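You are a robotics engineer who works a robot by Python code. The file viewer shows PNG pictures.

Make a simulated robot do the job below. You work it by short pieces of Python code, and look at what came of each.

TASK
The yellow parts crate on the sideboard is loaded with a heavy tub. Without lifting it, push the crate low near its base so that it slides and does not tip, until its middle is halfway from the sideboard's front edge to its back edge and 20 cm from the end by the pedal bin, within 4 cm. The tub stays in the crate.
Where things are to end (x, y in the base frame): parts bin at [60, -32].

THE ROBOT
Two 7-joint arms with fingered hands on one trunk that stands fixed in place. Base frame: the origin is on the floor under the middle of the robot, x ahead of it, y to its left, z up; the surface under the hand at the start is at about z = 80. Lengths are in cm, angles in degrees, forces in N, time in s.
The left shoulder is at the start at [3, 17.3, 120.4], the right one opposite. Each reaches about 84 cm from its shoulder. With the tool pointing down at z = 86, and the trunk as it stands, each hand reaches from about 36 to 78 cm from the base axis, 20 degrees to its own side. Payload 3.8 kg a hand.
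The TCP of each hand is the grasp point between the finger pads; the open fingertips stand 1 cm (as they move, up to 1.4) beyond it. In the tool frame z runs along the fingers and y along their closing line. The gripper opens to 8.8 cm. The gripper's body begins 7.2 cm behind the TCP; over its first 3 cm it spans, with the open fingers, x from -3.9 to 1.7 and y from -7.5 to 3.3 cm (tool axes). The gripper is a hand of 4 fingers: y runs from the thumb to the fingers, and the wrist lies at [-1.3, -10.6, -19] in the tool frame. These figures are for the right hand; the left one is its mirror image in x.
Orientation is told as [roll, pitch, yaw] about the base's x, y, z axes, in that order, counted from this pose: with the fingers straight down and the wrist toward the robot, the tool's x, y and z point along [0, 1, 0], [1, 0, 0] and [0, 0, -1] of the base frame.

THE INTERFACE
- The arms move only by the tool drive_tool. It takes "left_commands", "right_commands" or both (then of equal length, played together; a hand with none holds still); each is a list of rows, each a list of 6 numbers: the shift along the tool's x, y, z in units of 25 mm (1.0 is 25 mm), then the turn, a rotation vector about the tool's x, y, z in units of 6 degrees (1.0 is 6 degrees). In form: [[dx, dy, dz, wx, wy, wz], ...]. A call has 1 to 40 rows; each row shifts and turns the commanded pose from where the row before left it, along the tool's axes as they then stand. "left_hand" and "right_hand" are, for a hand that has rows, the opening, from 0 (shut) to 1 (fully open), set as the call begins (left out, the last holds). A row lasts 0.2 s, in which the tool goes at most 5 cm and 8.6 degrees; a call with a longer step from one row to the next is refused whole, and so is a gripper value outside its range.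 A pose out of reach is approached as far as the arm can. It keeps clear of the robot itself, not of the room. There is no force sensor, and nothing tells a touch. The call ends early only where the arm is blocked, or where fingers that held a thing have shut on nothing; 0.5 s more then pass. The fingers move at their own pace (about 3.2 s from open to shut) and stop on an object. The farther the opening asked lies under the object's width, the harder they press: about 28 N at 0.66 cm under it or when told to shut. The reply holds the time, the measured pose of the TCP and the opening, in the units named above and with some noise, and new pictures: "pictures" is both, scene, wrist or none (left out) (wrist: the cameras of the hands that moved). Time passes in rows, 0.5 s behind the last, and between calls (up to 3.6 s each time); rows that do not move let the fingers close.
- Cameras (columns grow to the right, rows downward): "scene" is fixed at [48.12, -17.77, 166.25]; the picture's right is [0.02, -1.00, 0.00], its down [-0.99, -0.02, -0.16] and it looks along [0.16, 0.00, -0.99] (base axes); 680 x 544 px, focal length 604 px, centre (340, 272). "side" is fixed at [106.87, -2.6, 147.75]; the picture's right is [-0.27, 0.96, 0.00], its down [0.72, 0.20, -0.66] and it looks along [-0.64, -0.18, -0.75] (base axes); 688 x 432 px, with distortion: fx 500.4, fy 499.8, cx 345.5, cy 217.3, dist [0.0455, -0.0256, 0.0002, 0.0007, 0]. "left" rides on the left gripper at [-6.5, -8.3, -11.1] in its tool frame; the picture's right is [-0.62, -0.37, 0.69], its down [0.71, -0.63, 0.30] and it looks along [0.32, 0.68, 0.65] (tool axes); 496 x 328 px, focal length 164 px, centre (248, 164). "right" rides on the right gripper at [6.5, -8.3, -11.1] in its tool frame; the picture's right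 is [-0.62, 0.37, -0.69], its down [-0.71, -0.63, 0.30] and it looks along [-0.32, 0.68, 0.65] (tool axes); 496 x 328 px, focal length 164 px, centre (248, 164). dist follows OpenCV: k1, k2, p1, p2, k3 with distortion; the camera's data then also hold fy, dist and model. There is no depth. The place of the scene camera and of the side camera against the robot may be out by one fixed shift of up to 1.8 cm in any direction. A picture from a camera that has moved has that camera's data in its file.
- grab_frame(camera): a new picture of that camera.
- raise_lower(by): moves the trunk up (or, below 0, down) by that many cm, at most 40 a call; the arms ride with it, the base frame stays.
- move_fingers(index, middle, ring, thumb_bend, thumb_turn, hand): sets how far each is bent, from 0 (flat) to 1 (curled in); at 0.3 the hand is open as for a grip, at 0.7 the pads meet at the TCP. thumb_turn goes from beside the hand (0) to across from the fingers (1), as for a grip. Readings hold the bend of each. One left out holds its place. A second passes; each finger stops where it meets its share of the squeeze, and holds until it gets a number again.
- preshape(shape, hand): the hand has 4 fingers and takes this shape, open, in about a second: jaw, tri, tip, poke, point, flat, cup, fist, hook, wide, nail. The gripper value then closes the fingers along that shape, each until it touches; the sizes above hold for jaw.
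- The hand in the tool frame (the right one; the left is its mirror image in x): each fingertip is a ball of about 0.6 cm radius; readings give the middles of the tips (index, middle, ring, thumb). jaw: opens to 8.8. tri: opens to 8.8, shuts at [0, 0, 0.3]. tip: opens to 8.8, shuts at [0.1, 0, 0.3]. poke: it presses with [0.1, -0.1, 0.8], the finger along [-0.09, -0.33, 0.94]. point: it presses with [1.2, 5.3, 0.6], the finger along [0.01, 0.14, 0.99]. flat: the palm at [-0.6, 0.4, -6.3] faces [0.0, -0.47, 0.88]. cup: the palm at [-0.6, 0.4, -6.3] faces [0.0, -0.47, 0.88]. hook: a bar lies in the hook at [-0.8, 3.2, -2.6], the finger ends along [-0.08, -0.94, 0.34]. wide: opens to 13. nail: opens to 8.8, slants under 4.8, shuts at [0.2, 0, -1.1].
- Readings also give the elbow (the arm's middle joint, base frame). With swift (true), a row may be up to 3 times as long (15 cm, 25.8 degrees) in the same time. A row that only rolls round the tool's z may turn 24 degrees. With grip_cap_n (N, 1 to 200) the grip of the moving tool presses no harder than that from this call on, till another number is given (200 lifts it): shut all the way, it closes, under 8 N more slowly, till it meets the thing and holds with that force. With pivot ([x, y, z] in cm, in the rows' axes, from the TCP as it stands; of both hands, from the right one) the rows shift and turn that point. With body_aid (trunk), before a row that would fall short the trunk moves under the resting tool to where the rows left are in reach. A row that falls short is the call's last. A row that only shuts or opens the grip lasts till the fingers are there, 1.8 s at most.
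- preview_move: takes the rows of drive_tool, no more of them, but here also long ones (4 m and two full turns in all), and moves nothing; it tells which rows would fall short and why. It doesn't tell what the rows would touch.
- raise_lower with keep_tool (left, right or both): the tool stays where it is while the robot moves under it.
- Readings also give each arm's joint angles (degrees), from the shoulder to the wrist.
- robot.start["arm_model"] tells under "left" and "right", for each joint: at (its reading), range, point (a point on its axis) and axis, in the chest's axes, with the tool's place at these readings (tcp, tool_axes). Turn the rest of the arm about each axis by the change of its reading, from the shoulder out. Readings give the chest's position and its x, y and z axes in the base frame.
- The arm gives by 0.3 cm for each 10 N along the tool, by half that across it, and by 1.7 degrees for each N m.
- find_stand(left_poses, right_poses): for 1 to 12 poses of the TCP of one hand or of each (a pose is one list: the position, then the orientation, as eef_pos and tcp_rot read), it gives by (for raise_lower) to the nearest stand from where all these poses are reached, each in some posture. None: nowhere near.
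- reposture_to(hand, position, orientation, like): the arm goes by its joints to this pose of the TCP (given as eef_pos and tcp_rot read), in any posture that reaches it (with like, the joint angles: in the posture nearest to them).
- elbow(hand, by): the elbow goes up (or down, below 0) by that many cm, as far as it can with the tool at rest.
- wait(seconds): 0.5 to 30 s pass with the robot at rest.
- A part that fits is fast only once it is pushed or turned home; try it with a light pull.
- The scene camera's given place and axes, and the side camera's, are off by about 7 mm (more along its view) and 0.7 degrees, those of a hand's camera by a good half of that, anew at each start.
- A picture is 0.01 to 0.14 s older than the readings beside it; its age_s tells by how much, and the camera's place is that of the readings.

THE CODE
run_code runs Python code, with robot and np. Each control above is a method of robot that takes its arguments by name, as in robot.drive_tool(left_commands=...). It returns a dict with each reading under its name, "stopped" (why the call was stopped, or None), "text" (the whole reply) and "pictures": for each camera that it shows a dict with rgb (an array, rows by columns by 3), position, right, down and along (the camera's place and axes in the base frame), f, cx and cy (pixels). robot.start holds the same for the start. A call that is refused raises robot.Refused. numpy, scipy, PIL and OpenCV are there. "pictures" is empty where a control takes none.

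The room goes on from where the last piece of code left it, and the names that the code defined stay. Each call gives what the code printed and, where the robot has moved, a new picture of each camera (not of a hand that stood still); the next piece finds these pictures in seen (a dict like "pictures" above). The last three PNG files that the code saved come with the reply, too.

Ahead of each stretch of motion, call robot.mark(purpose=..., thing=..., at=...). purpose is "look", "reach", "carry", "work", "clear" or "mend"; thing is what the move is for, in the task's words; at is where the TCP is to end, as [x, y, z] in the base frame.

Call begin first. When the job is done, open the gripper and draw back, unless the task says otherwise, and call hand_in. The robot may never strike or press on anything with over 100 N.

Request:
begin()

```text
The code runs in /workdir/runs/start0.
clock: 0.0
left_eef_pos: [61.21, 2.33, 100.78]
left_tcp_rot: [0.0, -0.1, 0.0]
left_width: 8.77
left_shape: jaw
left_bend: [0.3, 0.3, 0.3, 0.3, 0.97]
left_fingertips: [[-0.56, 4.92, 0.19], [0.87, 4.93, 0.32], [2.22, 4.97, 0.1], [0.05, -5.03, 0.14]]
left_joint angles: [-38.2, 60.6, -35.9, 87.9, -2.0, 8.1, 21.8]
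left_elbow: [27.38, 6.45, 138.54]
right_eef_pos: [47.18, -36.23, 102.99]
right_tcp_rot: [0.0, 0.0, 0.0]
right_width: 8.72
right_shape: jaw
right_bend: [0.3, 0.3, 0.3, 0.3, 0.97]
right_fingertips: [[0.47, 4.9, 0.26], [-0.91, 4.93, 0.23], [-2.34, 4.95, 0.04], [-0.01, -5.06, 0.12]]
right_joint angles: [35.0, 23.1, 7.6, 115.6, 10.5, 0.2, -46.3]
right_elbow: [16.33, -35.49, 143.77]
trunk travel left (down, up): [-21.1, 37.9]
chest position: [0.05, -0.09, 120.37]
chest axes: [[1.0, 0.0, -0.0003], [0.0, 1.0, 0.0001], [0.0003, -0.0001, 1.0]]
at 0 s; pictures: scene, right, left, side
```

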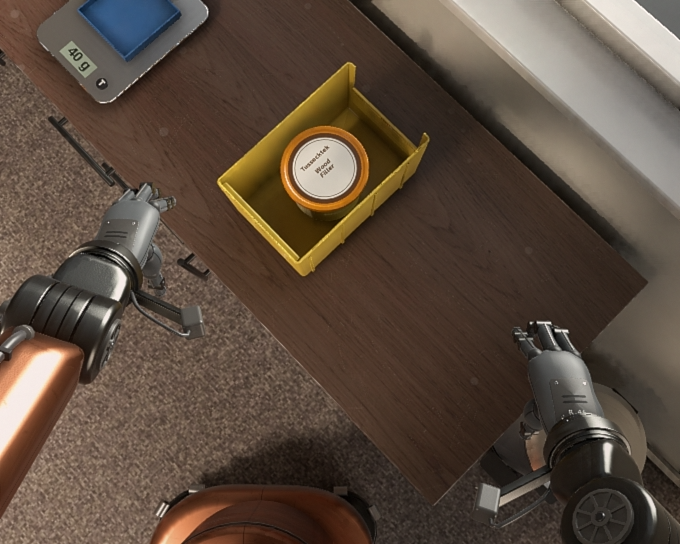

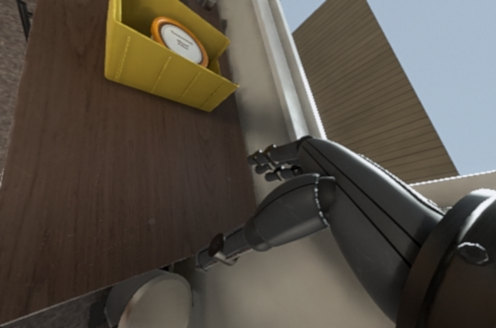

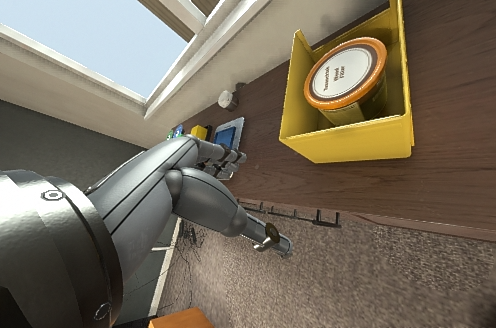

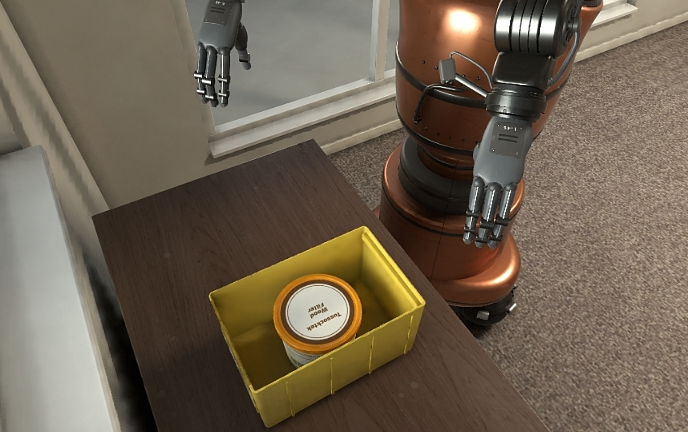

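```python
from PIL import Image
import cv2
S=robot.start
print(S.keys())
P=S['pictures']
for k,v in P.items():
    print(k,{a:b for a,b in v.items() if a!='rgb'})
print(S['arm_model'])
def crop(p,box,s,name):
    im=Image.fromarray(p['rgb']).crop(box); im=im.resize((im.width*s,im.height*s),Image.BICUBIC); im.save(name)
crop(P['scene'],(200,45,450,295),4,'a.png')
crop(P['side'],(190,210,440,432),4,'b.png')
crop(P['left'],(260,0,440,180),5,'c.png')
```

```text
dict_keys(['stopped', 'text', 'clock', 'left_eef_pos', 'left_tcp_rot', 'left_width', 'left_shape', 'left_bend', 'left_fingertips', 'left_joint angles', 'left_elbow', 'right_eef_pos', 'right_tcp_rot', 'right_width', 'right_shape', 'right_bend', 'right_fingertips', 'right_joint angles', 'right_elbow', 'trunk travel left (down, up)', 'chest position', 'chest axes', 'pictures', 'arm_model'])
scene {'position': array([ 48.12, -17.77, 166.25]), 'right': array([ 0.0232, -0.9997,  0.    ]), 'down': array([-0.9871, -0.023 , -0.1582]), 'along': array([ 0.1582,  0.0037, -0.9874]), 'f': 604.3, 'cx': 340.0, 'cy': 272.0, 'age_s': 0.065}
right {'position': array([ 38.83, -29.67, 113.9 ]), 'right': array([ 0.3682, -0.6206,  0.6923]), 'down': array([-0.6313, -0.7136, -0.3038]), 'along': array([ 0.6825, -0.3252, -0.6545]), 'f': 163.8, 'cx': 248.0, 'cy': 164.0, 'age_s': 0.024}
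left {'position': array([ 52.85,  -4.27, 111.87]), 'right': array([-0.3675, -0.6192, -0.6939]), 'down': array([-0.6308,  0.7142, -0.3032]), 'along': array([ 0.6833,  0.3263, -0.6532]), 'f': 163.8, 'cx': 248.0, 'cy': 164.0, 'age_s': 0.052}
side {'position': array([106.87,  -2.6 , 147.75]), 'right': array([-0.2677,  0.9635,  0.    ]), 'down': array([ 0.7238,  0.2011, -0.6601]), 'along': array([-0.636 , -0.1767, -0.7512]), 'f': 500.4, 'cx': 345.5, 'cy': 217.3, 'fy': 499.8, 'dist': array([ 0.0455, -0.0256,  0.0002,  0.0007,  0.    ]), 'model': 'radial', 'age_s': 0.058}
{'left': {'at': [-38.17, 60.57, -35.89, 87.9, -1.98, 8.07, 21.8], 'range': [[-129.0, 129.0], [-84.0, 118.0], [-147.0, 147.0], [2.0, 147.0], [-164.0, 164.0], [-115.0, 115.0], [-172.0, 172.0]], 'point': [[2.97, 11.94, -14.83], [2.96, 17.36, 0.02], [9.58, 14.1, 6.28], [27.43, 6.35, 18.25], [36.44, 4.66, 13.86], [50.61, 3.6, -0.55], [54.82, 3.59, -6.14]], 'axis': [[-0.0003, 0.343, 0.9393], [0.6181, 0.7385, -0.2695], [-0.6845, 0.337, -0.6464], [0.2742, 0.9406, 0.2001], [-0.7001, 0.0525, 0.7121], [0.2967, 0.9285, 0.2232], [-0.602, 0.0004, 0.7985]], 'slides': [False, False, False, False, False, False, False], 'tcp': [61.2, 2.33, -19.53], 'tool_axes': [[0.0002, 1.0, -0.0004], [1.0, -0.0002, 0.0002], [0.0002, -0.0004, -1.0]]}, 'right': {'at': [35.0, 23.1, 7.65, 115.57, 10.49, 0.22, -46.31], 'range': [[-129.0, 129.0], [-84.0, 118.0], [-147.0, 147.0], [2.0, 147.0], [-164.0, 164.0], [-115.0, 115.0], [-172.0, 172.0]], 'point': [[2.97, -11.91, -14.83], [2.96, -17.33, 0.03], [6.07, -22.42, 7.64], [16.24, -35.22, 23.61], [24.28, -37.32, 17.76], [36.51, -37.39, 1.63], [40.72, -37.39, -3.96]], 'axis': [[0.0003, 0.3428, -0.9394], [0.5735, 0.7696, 0.281], [0.3211, -0.5267, 0.7871], [0.4681, 0.8108, 0.3515], [0.6041, -0.0032, -0.7969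], [0.5777, 0.6907, 0.4351], [0.6019, -0.0004, -0.7986]], 'slides': [False, False, False, False, False, False, False], 'tcp': [47.1, -36.14, -17.35], 'tool_axes': [[0.0003, 1.0, -0.0003], [1.0, -0.0003, 0.0001], [0.0001, -0.0003, -1.0]]}}
at 0 s; pictures: a.png, b.png, c.png
```

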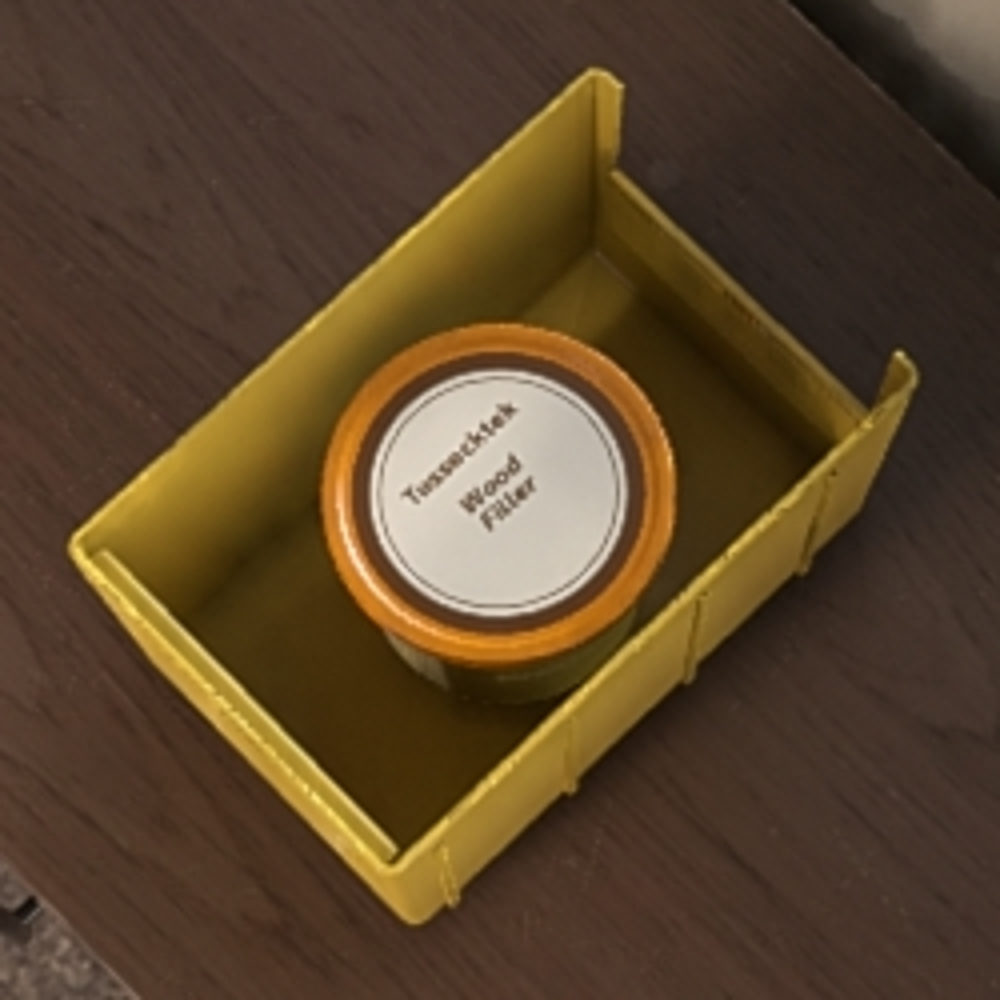

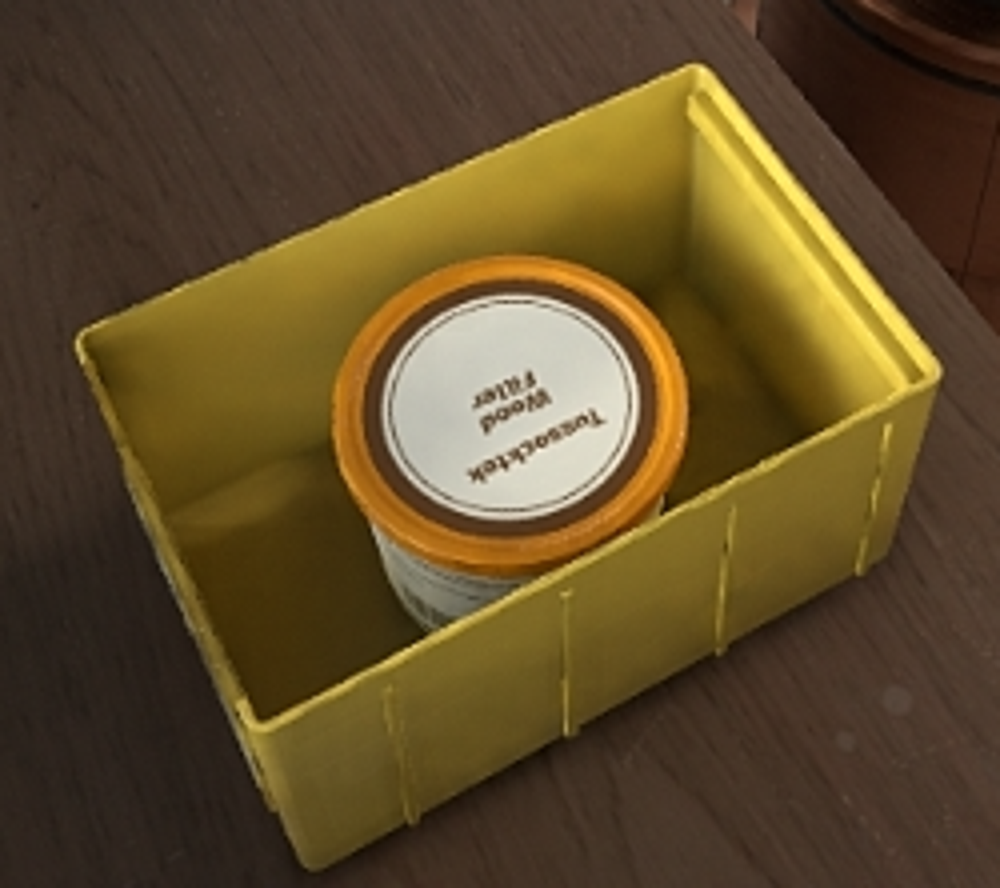

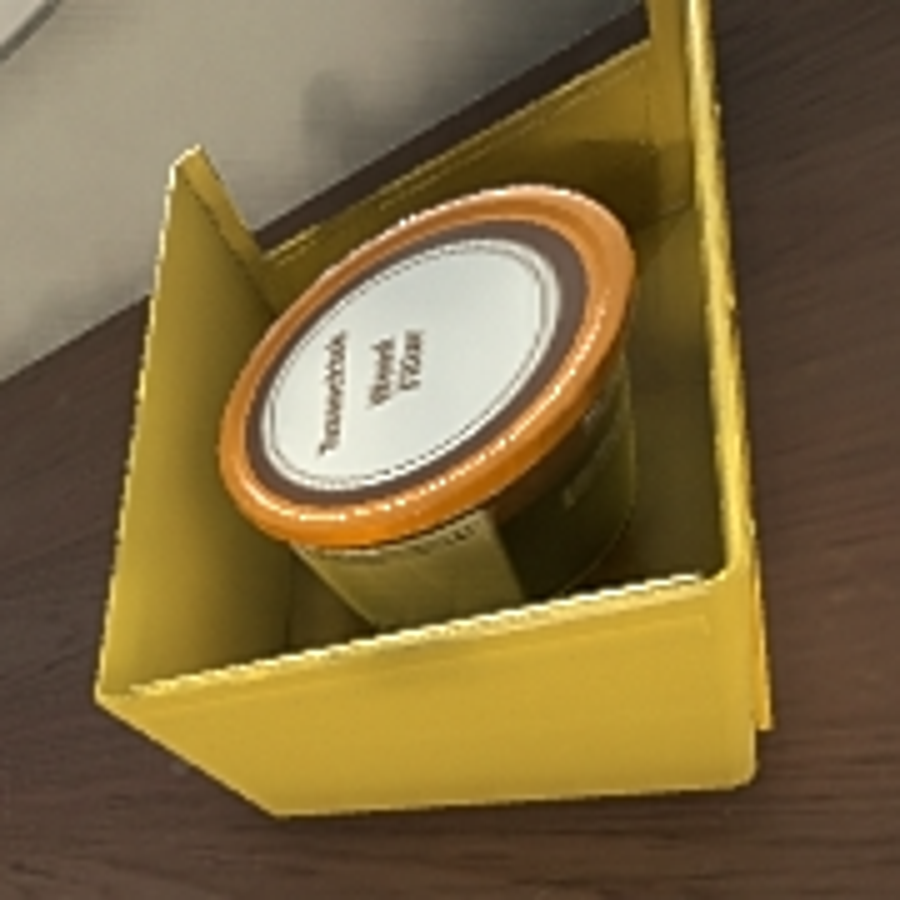

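```python
def ray(p,uv):
    u,v=uv
    if 'dist' in p:
        K=np.array([[p['f'],0,p['cx']],[0,p['fy'],p['cy']],[0,0,1]])
        x,y=cv2.undistortPoints(np.array([[[u,v]]],float),K,np.array(p['dist']))[0,0]
    else:
        x,y=(u-p['cx'])/p['f'],(v-p['cy'])/p['f']
    d=p['along']+x*p['right']+y*p['down']
    return np.array(p['position']),d/np.linalg.norm(d)
def onz(p,uv,z):
    o,d=ray(p,uv); return o+d*(z-o[2])/d[2]
def tri(*obs):
    A=np.zeros((3,3));b=np.zeros(3);rs=[]
    for p,uv in obs:
        o,d=ray(p,uv);M=np.eye(3)-np.outer(d,d);A+=M;b+=M@o;rs.append((o,M))
    x=np.linalg.solve(A,b)
    return x.round(2),[round(float(np.linalg.norm(M@(x-o))),2) for o,M in rs]
def proj(p,X):
    d=np.array(X,float)-p['position']; z=d@p['along']; x=d@p['right']/z; y=d@p['down']/z
    if 'dist' in p:
        k1,k2,p1,p2,k3=p['dist'];r2=x*x+y*y;s=1+k1*r2+k2*r2*r2
        x,y=x*s+2*p1*x*y+p2*(r2+2*x*x),y*s+p1*(r2+2*y*y)+2*p2*x*y
    return np.array([p['cx']+p['f']*x,p['cy']+p.get('fy',p['f'])*y])
sc,sd,lf,rt=P['scene'],P['side'],P['left'],P['right']
print('A',tri((sc,(217.5,181)),(sd,(425,303.7))),tri((sc,(217.5,181)),(sd,(425,303.7)),(lf,(279.6,140))))
print('B',tri((sc,(299,263)),(sd,(365,226.3))),tri((sc,(299,263)),(sd,(365,226.3)),(lf,(409,117))))
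print('C',tri((sc,(429,138)),(sd,(209.5,295))),tri((sc,(429,138)),(sd,(209.5,295)),(rt,(238,86))))
print('D',tri((sc,(349.5,62)),(sd,(255,392.5))),tri((sc,(349.5,62)),(sd,(255,392.5)),(lf,(295.6,32))))
print('Abot',tri((sd,(190+888/4,210+555/4)),(lf,(260+275/5,818/5))))
print('Bbot',tri((sc,(200+415/4,45+922/4)),(lf,(260+752/5,783/5)),(rt,(105,78))))
print('table near',tri((sc,(433,505)),(sd,(313,139))))
print('table far',tri((sc,(648,283)),(sd,(92,217))))
print('tub',tri((sc,(324.7,168.3)),(sd,(318,311.7))))
crop(rt,(90,0,270,130),5,'a.png')
crop(sc,(380,230,680,544),3,'b.png')
crop(sc,(0,0,280,330),3,'c.png')
```

```text
A (array([71.33, -1.79, 92.29]), [0.13, 0.13]) (array([71.35, -1.73, 92.34]), [0.07, 0.2, 0.15])
B (array([ 60.96, -12.4 ,  92.45]), [0.02, 0.02]) (array([ 60.88, -12.28,  92.14]), [0.15, 0.22, 0.29])
C (array([ 77.64, -28.67,  92.57]), [0.2, 0.2]) (array([ 77.52, -28.35,  92.15]), [0.26, 0.66, 0.89])
D (array([ 87.9 , -18.23,  92.42]), [0.15, 0.15]) (array([ 87.91, -18.22,  92.23]), [0.13, 0.22, 0.11])
Abot (array([71.3 , -2.08, 79.57]), [0.27, 0.27])
Bbot (array([ 60.94, -11.83,  79.93]), [0.54, 0.29, 0.81])
table near (array([ 30.09, -30.94,  79.79]), [0.06, 0.06])
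table far (array([ 61.46, -62.12,  79.86]), [0.18, 0.18])
tub (array([ 74.41, -15.27,  89.19]), [0.15, 0.15])
at 0 s; pictures: a.png, b.png, c.png
```

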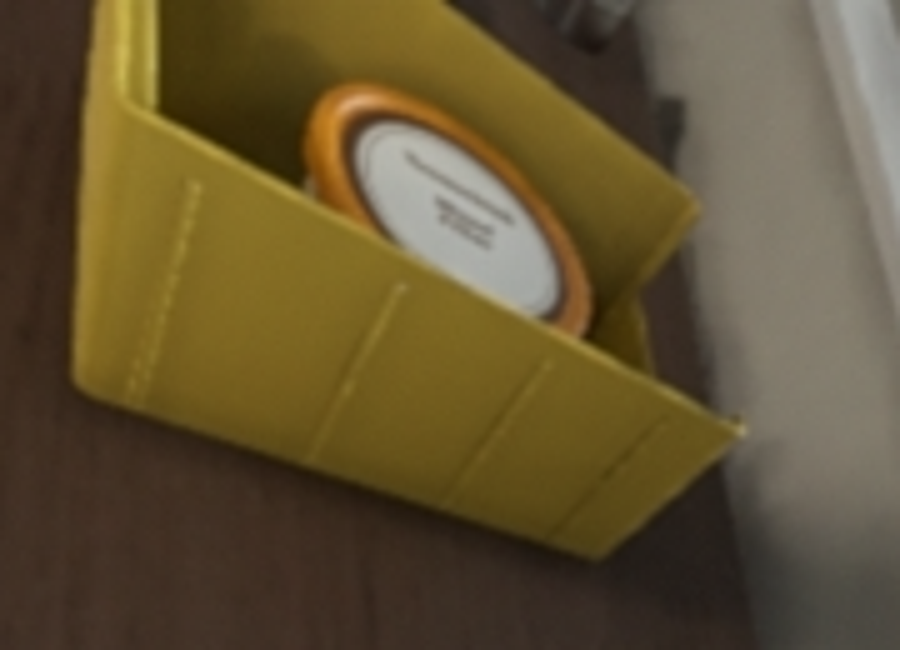

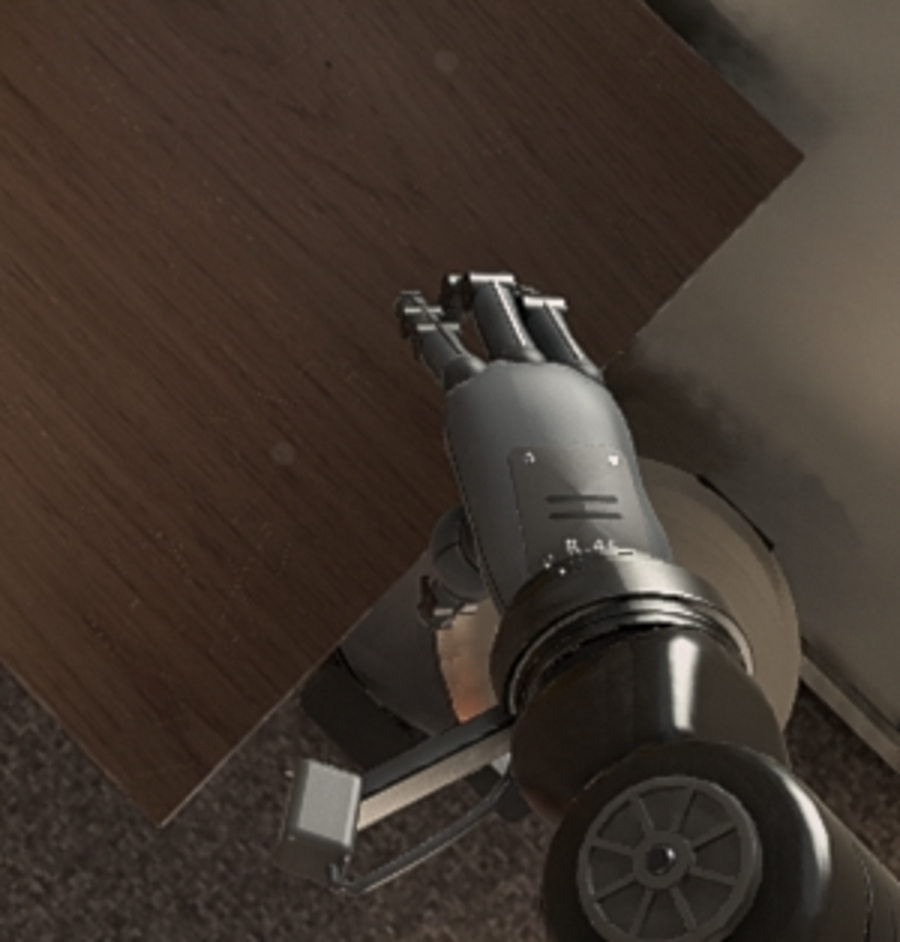

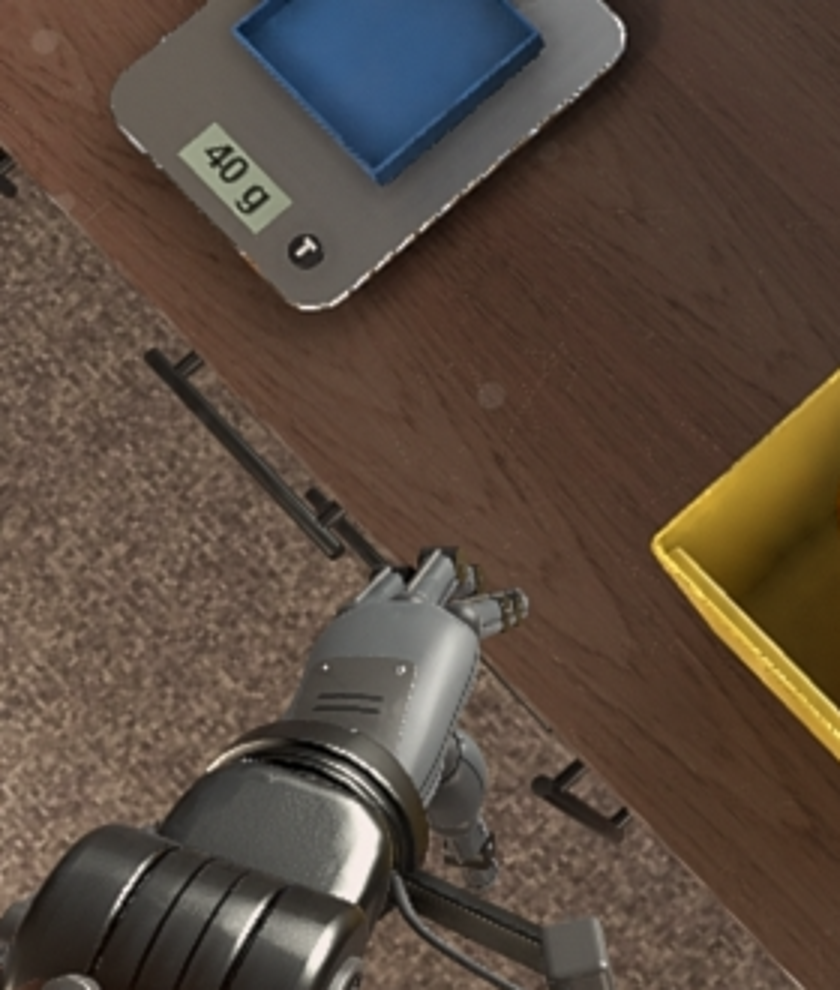

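```python
from scipy.spatial.transform import Rotation as Ro
from scipy.optimize import least_squares
AM=S['arm_model']
def fk(side,q,full=False):
    m=AM[side];R=np.eye(3);t=np.zeros(3);pts=[]
    for i in range(7):
        a=np.array(m['axis'][i]);a=a/np.linalg.norm(a);p=np.array(m['point'][i])
        pts.append(R@p+t)
        Ri=Ro.from_rotvec(a*np.radians(q[i]-m['at'][i])).as_matrix()
        t=t+R@(p-Ri@p);R=R@Ri
    pos=R@np.array(m['tcp'])+t;Rt=R@np.array(m['tool_axes']).T
    return (pos,Rt,np.array(pts)) if full else (pos,Rt)
q=np.array(AM['left']['at'])
for e in [2,5,10,15,20,25,30,35,40,50]:
    q2=q.copy();q2[3]=e;_,_,pts=fk('left',q2,True);print(e,np.linalg.norm(pts[5]-pts[1]).round(2))
R0=np.array([[0,1,0],[1,0,0],[0,0,-1.]]).T
def Rof(rpy): return Ro.from_euler('xyz',rpy,degrees=True).as_matrix()@R0
def rpy(R): return Ro.from_matrix(R@R0.T).as_euler('xyz',degrees=True)
print('wall base',onz(sd,(335,152),0),onz(sd,(680,14),0))
print('scale',onz(sc,(103,103),82),onz(sc,(208,15),82))
print('front edge',onz(sc,(20,70),80),onz(sc,(268,329),80),onz(sc,(434,505),80))
crop(sd,(410,30,570,260),5,'a.png')
crop(sc,(50,170,220,360),5,'b.png')
crop(lf,(50,110,310,290),4,'c.png')
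```

```text
2 62.12
5 62.26
10 62.39
15 62.4
20 62.3
25 62.08
30 61.73
35 61.28
40 60.7
50 59.21
wall base [-54.18172805 -52.18315361   0.        ] [-226.68261192  110.99458261    0.        ]
scale [86.09816917 18.15791346 82.        ] [100.57999958   3.4592042   82.        ]
front edge [92.04006383 32.13936144 80.        ] [53.4833858  -7.38882605 80.        ] [ 30.1207002  -30.98834359  80.        ]
at 0 s; pictures: a.png, b.png, c.png
```

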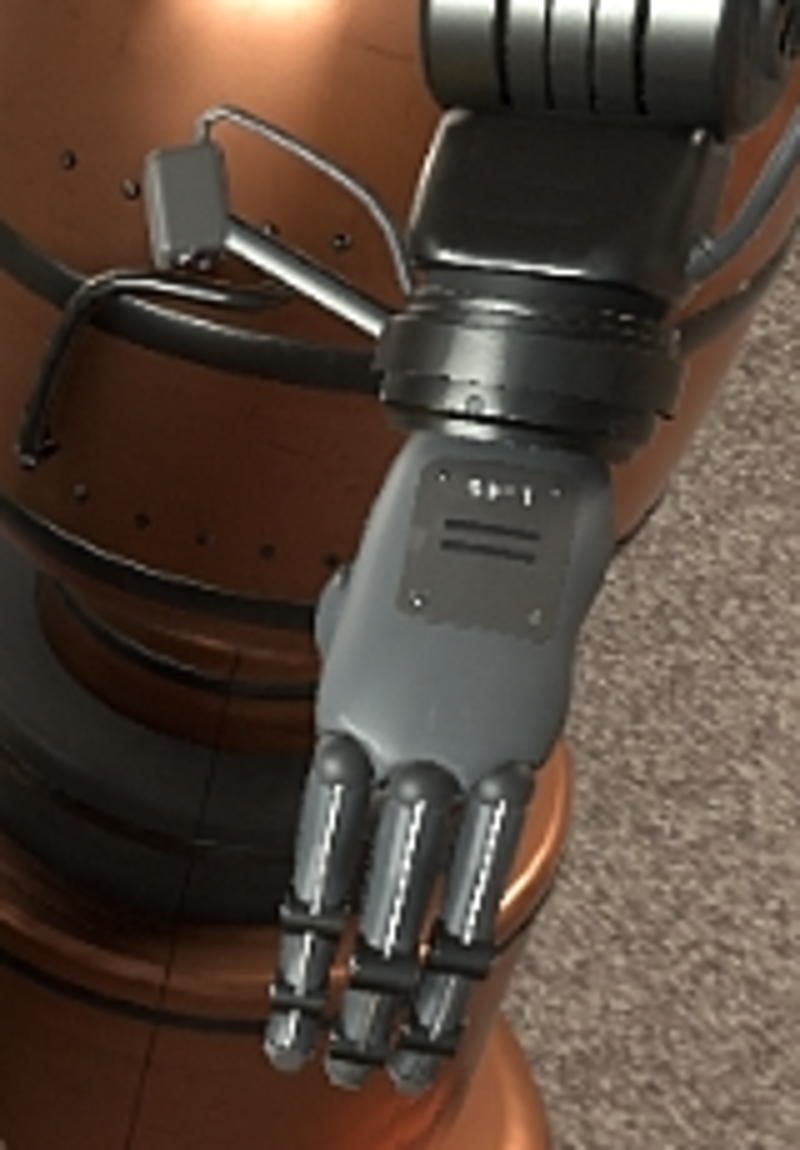

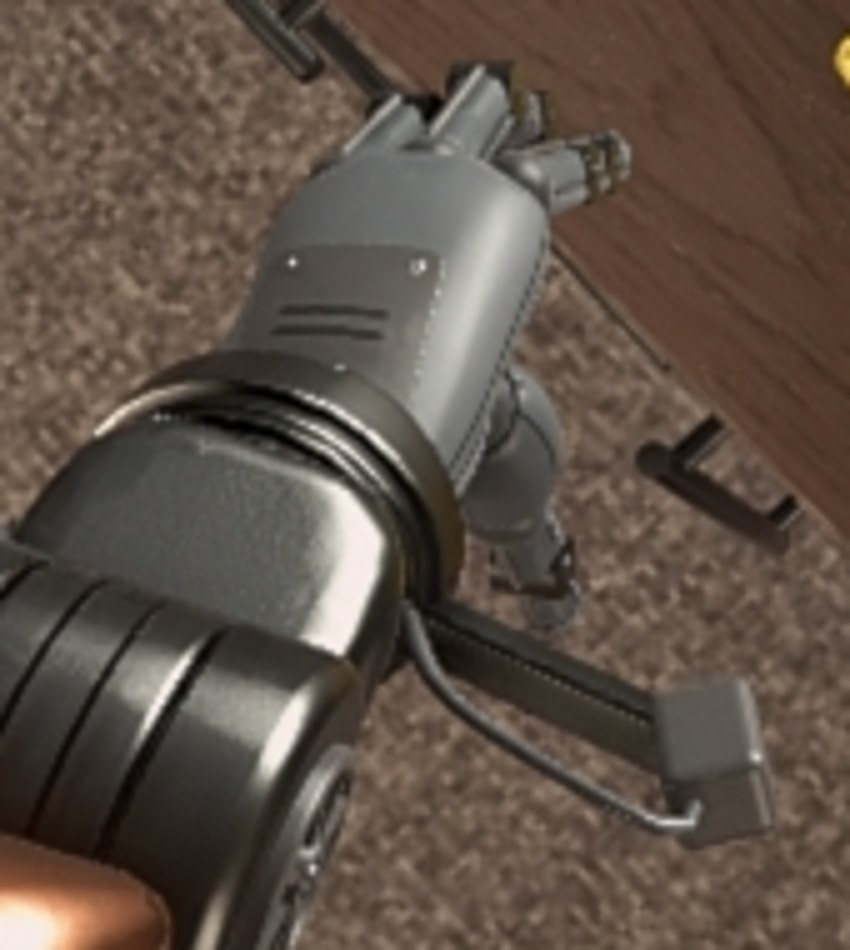

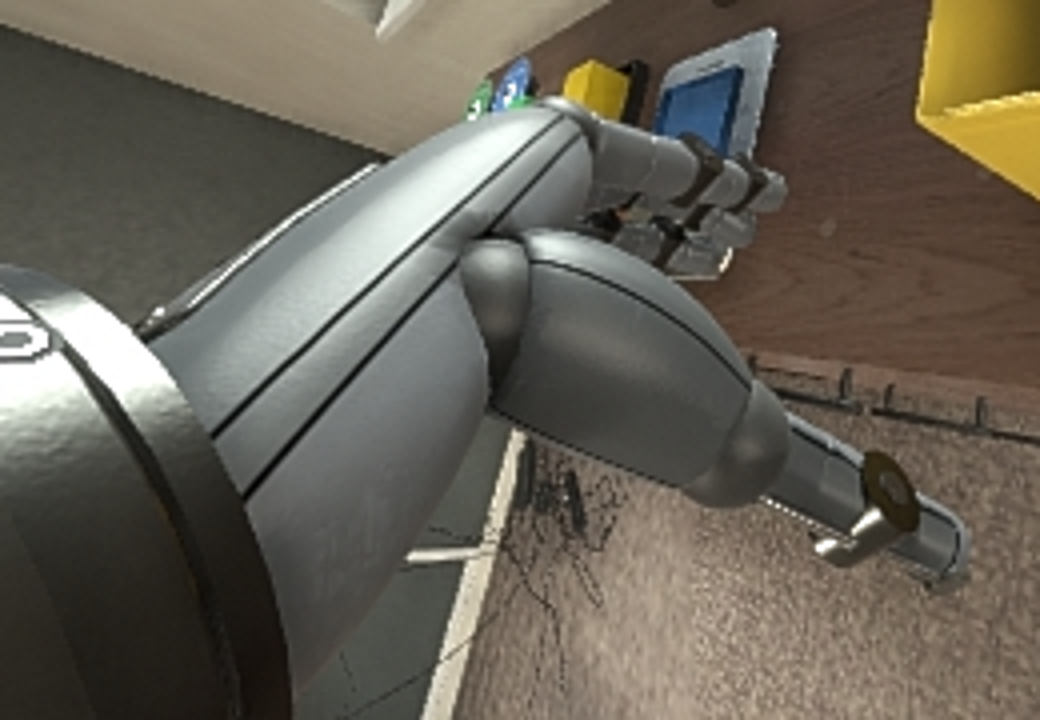

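```python
A_,B_,C_,D_=np.array([[71.33,-1.77],[60.95,-12.37],[77.62,-28.62],[87.9,-18.22]])
cen=(A_+B_+C_+D_)/4
e=(D_-A_)+(C_-B_);e=np.r_[e/np.linalg.norm(e),0];n=np.array([-e[1],e[0],0]);Z=np.array([0,0,1.])
print(cen,e,n,(A_-B_)@n[:2],(D_-C_)@n[:2],(D_-A_)@e[:2])
HW=7.55
W_t=np.array([1.3,-10.6,-19.]);TIP=np.array([0.87,4.95,0.3])
def pose(s,gap,z,al,be,ga,tip=TIP):
    h=np.array([0,0.63,0.777]);h/=np.linalg.norm(h);p=np.array([0,-h[2],h[1]])
    Rb=np.c_[e,-n,-Z]@np.c_[h,p,[1,0,0]].T
    R=Ro.from_rotvec(-Z*np.radians(be)).as_matrix()@Ro.from_rotvec(n*np.radians(al)).as_matrix()@Ro.from_rotvec(-e*np.radians(ga)).as_matrix()@Rb
    tp=np.r_[cen,z]+e*s+n*(HW+0.6+gap)
    return tp-R@tip,R
sh=np.array([3.0,17.27,120.39-21.1])
for s,al,be in [(0,5,0),(0,10,0),(0,15,0),(0,10,5),(-1,10,0),(-1,10,5),(-2,10,0),(-2,10,5),(-2,10,10),(-3,10,5),(-3,10,10),(-4,10,10),(-5,10,10)]:
    p,R=pose(s,0.8,84,al,be,0);w=p+R@W_t
    r=robot.find_stand(left_poses=[list(p)+list(rpy(R))])
    print(s,al,be,p.round(1),rpy(R).round(1),w.round(1),np.linalg.norm(w-sh).round(2),r['text'])
```

```text
[ 74.45  -15.245] [ 0.71287356 -0.70129258  0.        ] [0.70129258 0.71287356 0.        ] 14.83587675115058 14.62317278072991 23.348577885071332
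0 5 0 [75.8 -9.2 85.2] [-86.1   3.1   6.5] [63.2  8.5 85.7] 62.28 by: None
0 10 0 [75.9 -9.3 85.4] [-82.2   6.3   6.9] [63.3  8.4 87.9] 62.04 by: None
0 15 0 [76.  -9.4 85.7] [-78.2   9.4   7.4] [63.6  8.1 90. ] 62.03 by: None
0 10 5 [75.9 -8.8 85.4] [-82.2   6.3   1.9] [64.9  9.8 87.9] 63.38 by: None
-1 10 0 [75.2 -8.6 85.4] [-82.2   6.3   6.9] [62.6  9.1 87.9] 61.25 by: None
-1 10 5 [75.2 -8.1 85.4] [-82.2   6.3   1.9] [64.2 10.5 87.9] 62.6 by: None
-2 10 0 [74.5 -7.9 85.4] [-82.2   6.3   6.9] [61.9  9.8 87.9] 60.46 by: None
-2 10 5 [74.5 -7.4 85.4] [-82.2   6.3   1.9] [63.5 11.2 87.9] 61.83 by: None
-2 10 10 [74.5 -7.  85.4] [-82.2   6.3  -3.1] [65.2 12.5 87.9] 63.37 by: None
-3 10 5 [73.8 -6.7 85.4] [-82.2   6.3   1.9] [62.8 11.9 87.9] 61.07 by: None
-3 10 10 [73.8 -6.3 85.4] [-82.2   6.3  -3.1] [64.4 13.2 87.9] 62.63 by: None
-4 10 10 [73.1 -5.6 85.4] [-82.2   6.3  -3.1] [63.7 13.9 87.9] 61.88 by: None
-5 10 10 [72.4 -4.9 85.4] [-82.2   6.3  -3.1] [63.  14.6 87.9] 61.15 by: None
at 0 s; pictures: scene, side
```

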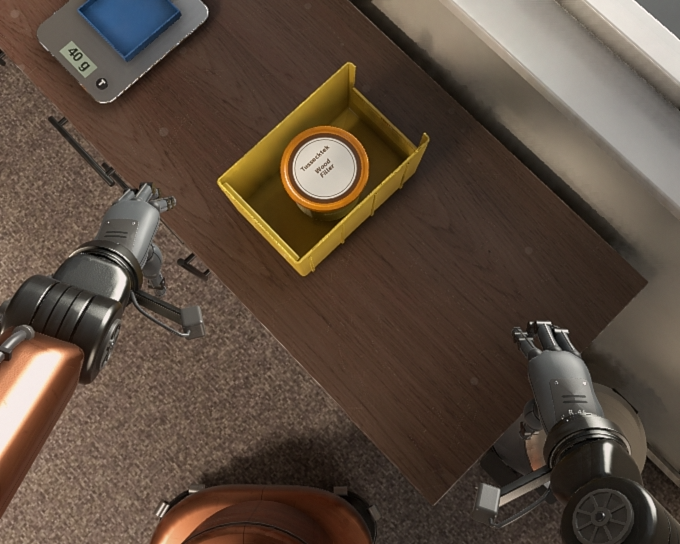

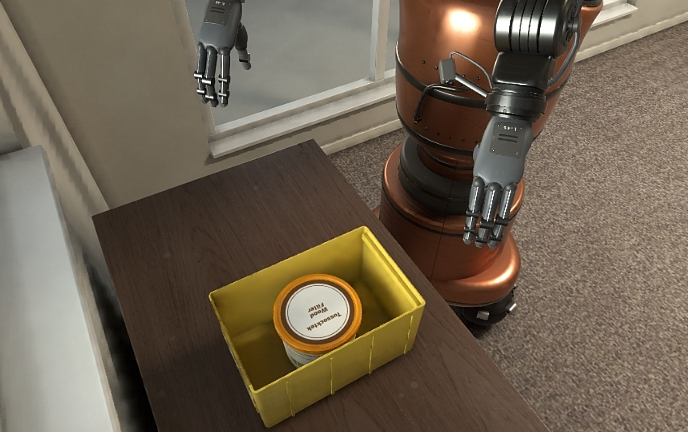

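```python
from scipy.spatial.transform import Slerp
def rows_from(p0,R0_,poses):
    rows=[];p=np.array(p0,float);R=R0_
    for p1,R1 in poses:
        d=R.T@(np.array(p1)-p)/2.5;w=np.degrees(Ro.from_matrix(R.T@R1).as_rotvec())/6
        rows.append([float(x) for x in np.r_[d,w]]);p=np.array(p1,float);R=R1
    return rows
def line(p0,Ra,p1,Rb,N):
    sl=Slerp([0,1],Ro.from_matrix([Ra,Rb]))
    return [(np.array(p0)+(np.array(p1)-p0)*t,sl(t).as_matrix()) for t in np.linspace(0,1,N+1)[1:]]
pL=np.array(S['left_eef_pos']);RL=Rof(S['left_tcp_rot'])
for s,al,be in [(0,12,0),(-1,12,0),(-2,12,0),(-3,12,0),(-4,12,0),(-5,12,0),(-6,12,0),(-8,12,0)]:
    p,R=pose(s,0.8,84,al,be,0);w=p+R@W_t
    r=robot.find_stand(left_poses=[list(p)+list(rpy(R))])
    r2=robot.preview_move(left_commands=rows_from(pL,RL,line(pL,RL,p+Z*21,R,14)))
    print(s,al,be,np.linalg.norm(w-sh).round(2),r['text'],'|',r2['text'])
```

```text
0 12 0 62.01 by: None | every row is in reach
left fingertips at the last pose, as now bent (base frame): [[80.9, -9.0, 106.3], [80.8, -8.9, 104.9], [80.5, -8.4, 103.6], [71.1, -10.0, 107.2]]
-1 12 0 61.21 by: None | every row is in reach
left fingertips at the last pose, as now bent (base frame): [[80.2, -8.3, 106.3], [80.1, -8.2, 104.9], [79.9, -7.7, 103.6], [70.4, -9.3, 107.2]]
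-2 12 0 60.43 by: None | every row is in reach
left fingertips at the last pose, as now bent (base frame): [[79.5, -7.6, 106.3], [79.4, -7.5, 104.9], [79.1, -7.0, 103.6], [69.6, -8.6, 107.2]]
-3 12 0 59.65 by: None | every row is in reach
left fingertips at the last pose, as now bent (base frame): [[78.8, -6.9, 106.3], [78.7, -6.8, 104.9], [78.4, -6.3, 103.6], [69.0, -7.9, 107.2]]
-4 12 0 58.87 by: -20.0 | every row is in reach
left fingertips at the last pose, as now bent (base frame): [[78.0, -6.2, 106.3], [77.9, -6.1, 104.9], [77.7, -5.6, 103.6], [68.2, -7.2, 107.2]]
-5 12 0 58.1 by: -20.0 | every row is in reach
left fingertips at the last pose, as now bent (base frame): [[77.4, -5.5, 106.3], [77.3, -5.4, 104.9], [77.0, -4.9, 103.6], [67.5, -6.5, 107.2]]
-6 12 0 57.34 by: -20.0 | every row is in reach
left fingertips at the last pose, as now bent (base frame): [[76.6, -4.8, 106.4], [76.5, -4.7, 105.0], [76.3, -4.2, 103.6], [66.8, -5.8, 107.2]]
-8 12 0 55.84 by: -20.0 | every row is in reach
left fingertips at the last pose, as now bent (base frame): [[75.2, -3.4, 106.3], [75.1, -3.3, 104.9], [74.9, -2.8, 103.6], [65.4, -4.4, 107.2]]
at 0 s; pictures: scene, side
```

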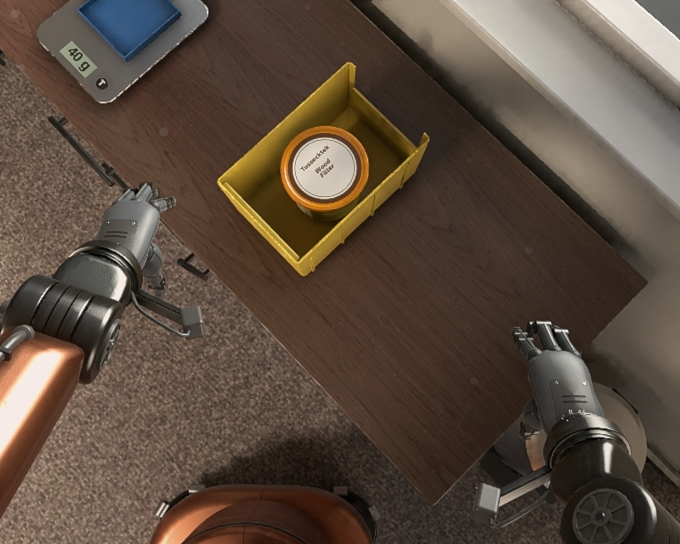

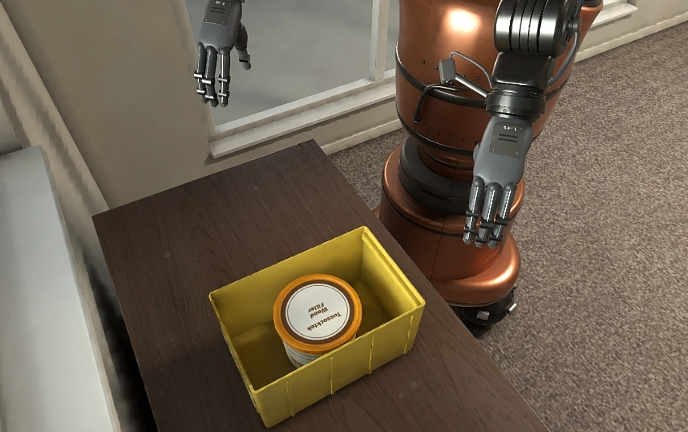

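```python
robot.mark(purpose="reach",thing="yellow parts crate",at=[76.5,-8.0,85.0])
r=robot.raise_lower(by=-21,keep_tool="both");print(r['text'])
r=robot.move_fingers(index=0.45,middle=0.45,ring=0.45,thumb_bend=0.0,thumb_turn=0.0,hand="left");print(r['text'])
```

```text
clock: 3.5
left_eef_pos: [61.26, 2.31, 101.0]
left_tcp_rot: [0.0, -0.1, 0.0]
left_width: 8.77
left_shape: jaw
left_bend: [0.3, 0.3, 0.3, 0.3, 0.97]
left_fingertips: [[-0.56, 4.92, 0.19], [0.87, 4.93, 0.32], [2.22, 4.97, 0.1], [0.05, -5.03, 0.14]]
left_joint angles: [-45.0, 44.0, -38.9, 74.6, -4.6, 37.7, 18.3]
left_elbow: [21.84, 9.85, 124.96]
right_eef_pos: [47.03, -36.08, 103.0]
right_tcp_rot: [0.0, 0.0, 0.0]
right_width: 8.76
right_shape: jaw
right_bend: [0.3, 0.3, 0.3, 0.3, 0.97]
right_fingertips: [[0.47, 4.9, 0.26], [-0.91, 4.93, 0.23], [-2.34, 4.95, 0.04], [-0.01, -5.06, 0.12]]
right_joint angles: [8.7, 3.8, -10.2, 100.7, -5.7, 34.5, -21.9]
right_elbow: [8.36, -29.67, 129.35]
trunk travel left (down, up): [-0.1, 58.9]
chest position: [-0.07, 0.03, 99.65]
chest axes: [[1.0, 0.0, -0.0002], [0.0, 1.0, 0.0002], [0.0002, -0.0002, 1.0]]
clock: 4.8
left_eef_pos: [61.39, 2.22, 100.68]
left_tcp_rot: [0.0, -0.1, 0.0]
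left_width: 9.84
left_shape: fingers
left_bend: [0.4, 0.45, 0.45, 0.02, 0.61]
left_fingertips: [[-0.51, 3.92, 0.41], [0.84, 3.28, 0.35], [2.32, 3.33, 0.03], [-4.83, -6.41, -1.78]]
left_joint angles: [-45.0, 44.1, -38.9, 74.7, -4.6, 37.6, 18.3]
left_elbow: [21.84, 9.85, 124.96]
right_eef_pos: [47.13, -36.13, 102.89]
right_tcp_rot: [0.0, 0.0, 0.0]
right_width: 8.76
right_shape: jaw
right_bend: [0.3, 0.3, 0.3, 0.3, 0.97]
right_fingertips: [[0.47, 4.9, 0.26], [-0.91, 4.93, 0.23], [-2.34, 4.95, 0.04], [-0.01, -5.06, 0.12]]
right_joint angles: [8.7, 3.8, -10.2, 100.8, -5.7, 34.4, -21.9]
right_elbow: [8.56, -29.93, 129.1]
trunk travel left (down, up): [-0.1, 58.9]
chest position: [-0.06, 0.03, 99.64]
chest axes: [[1.0, 0.0, -0.0003], [0.0, 1.0, 0.0001], [0.0003, -0.0001, 1.0]]
at 5 s; pictures: scene, left, side
```

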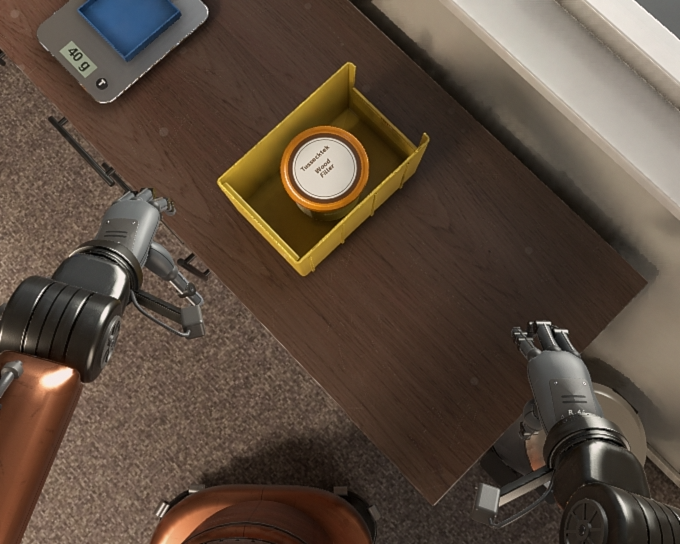

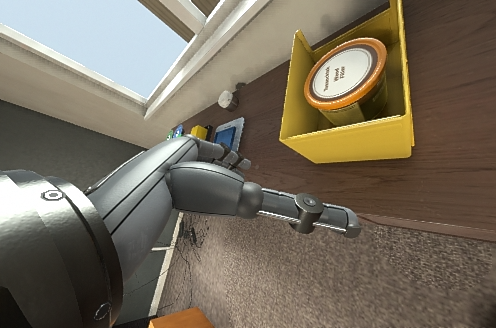

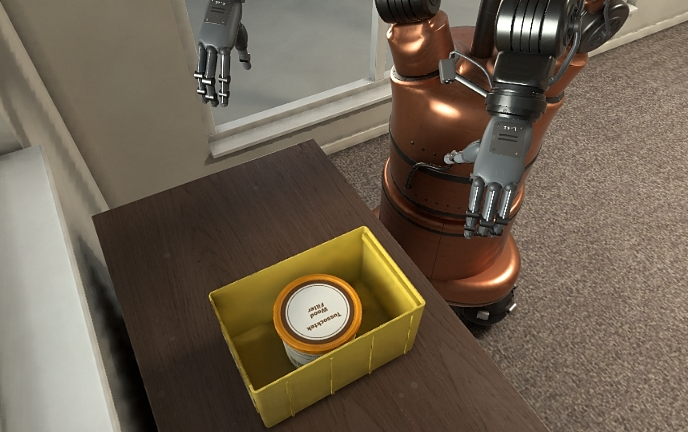

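```python
def show(r):
    for k in ['stopped','clock','left_eef_pos','left_tcp_rot','left_bend','left_fingertips','left_joint angles','left_elbow','right_eef_pos','chest position']: print(k,r[k])
r=robot.wait(seconds=1.5);show(r)
```

```text
stopped None
clock 6.3
left_eef_pos [61.39, 2.22, 100.67]
left_tcp_rot [0.0, -0.1, 0.0]
left_bend [0.45, 0.45, 0.45, 0.12, 0.04]
left_fingertips [[-0.52, 3.27, 0.39], [0.84, 3.28, 0.35], [2.32, 3.33, 0.03], [-9.01, -3.71, -6.95]]
left_joint angles [-45.0, 44.1, -38.9, 74.7, -4.6, 37.6, 18.3]
left_elbow [21.84, 9.85, 124.96]
right_eef_pos [47.13, -36.13, 102.88]
chest position [-0.06, 0.03, 99.64]
at 6 s; pictures: scene, left, side
```

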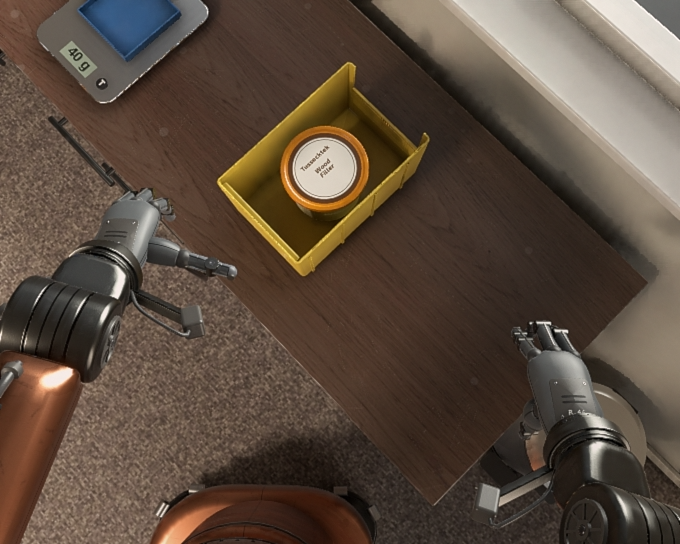

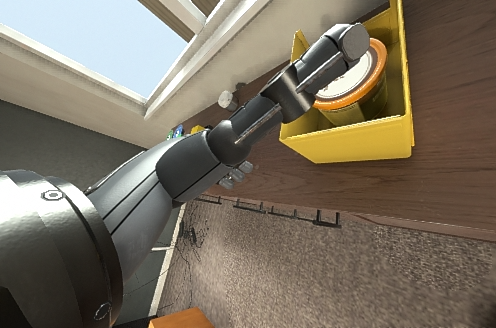

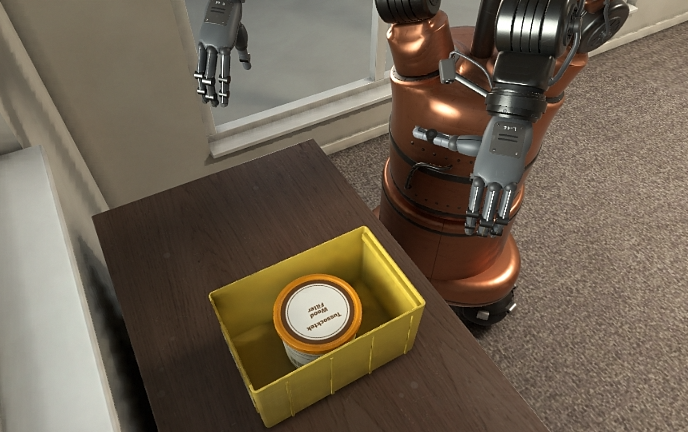

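```python
Q=seen
crop(Q['side'],(400,90,540,250),6,'a.png')
crop(Q['scene'],(90,175,250,345),6,'b.png')
crop(Q['left'],(80,0,400,290),3,'c.png')
```

```text
at 6 s; pictures: a.png, b.png, c.png
```

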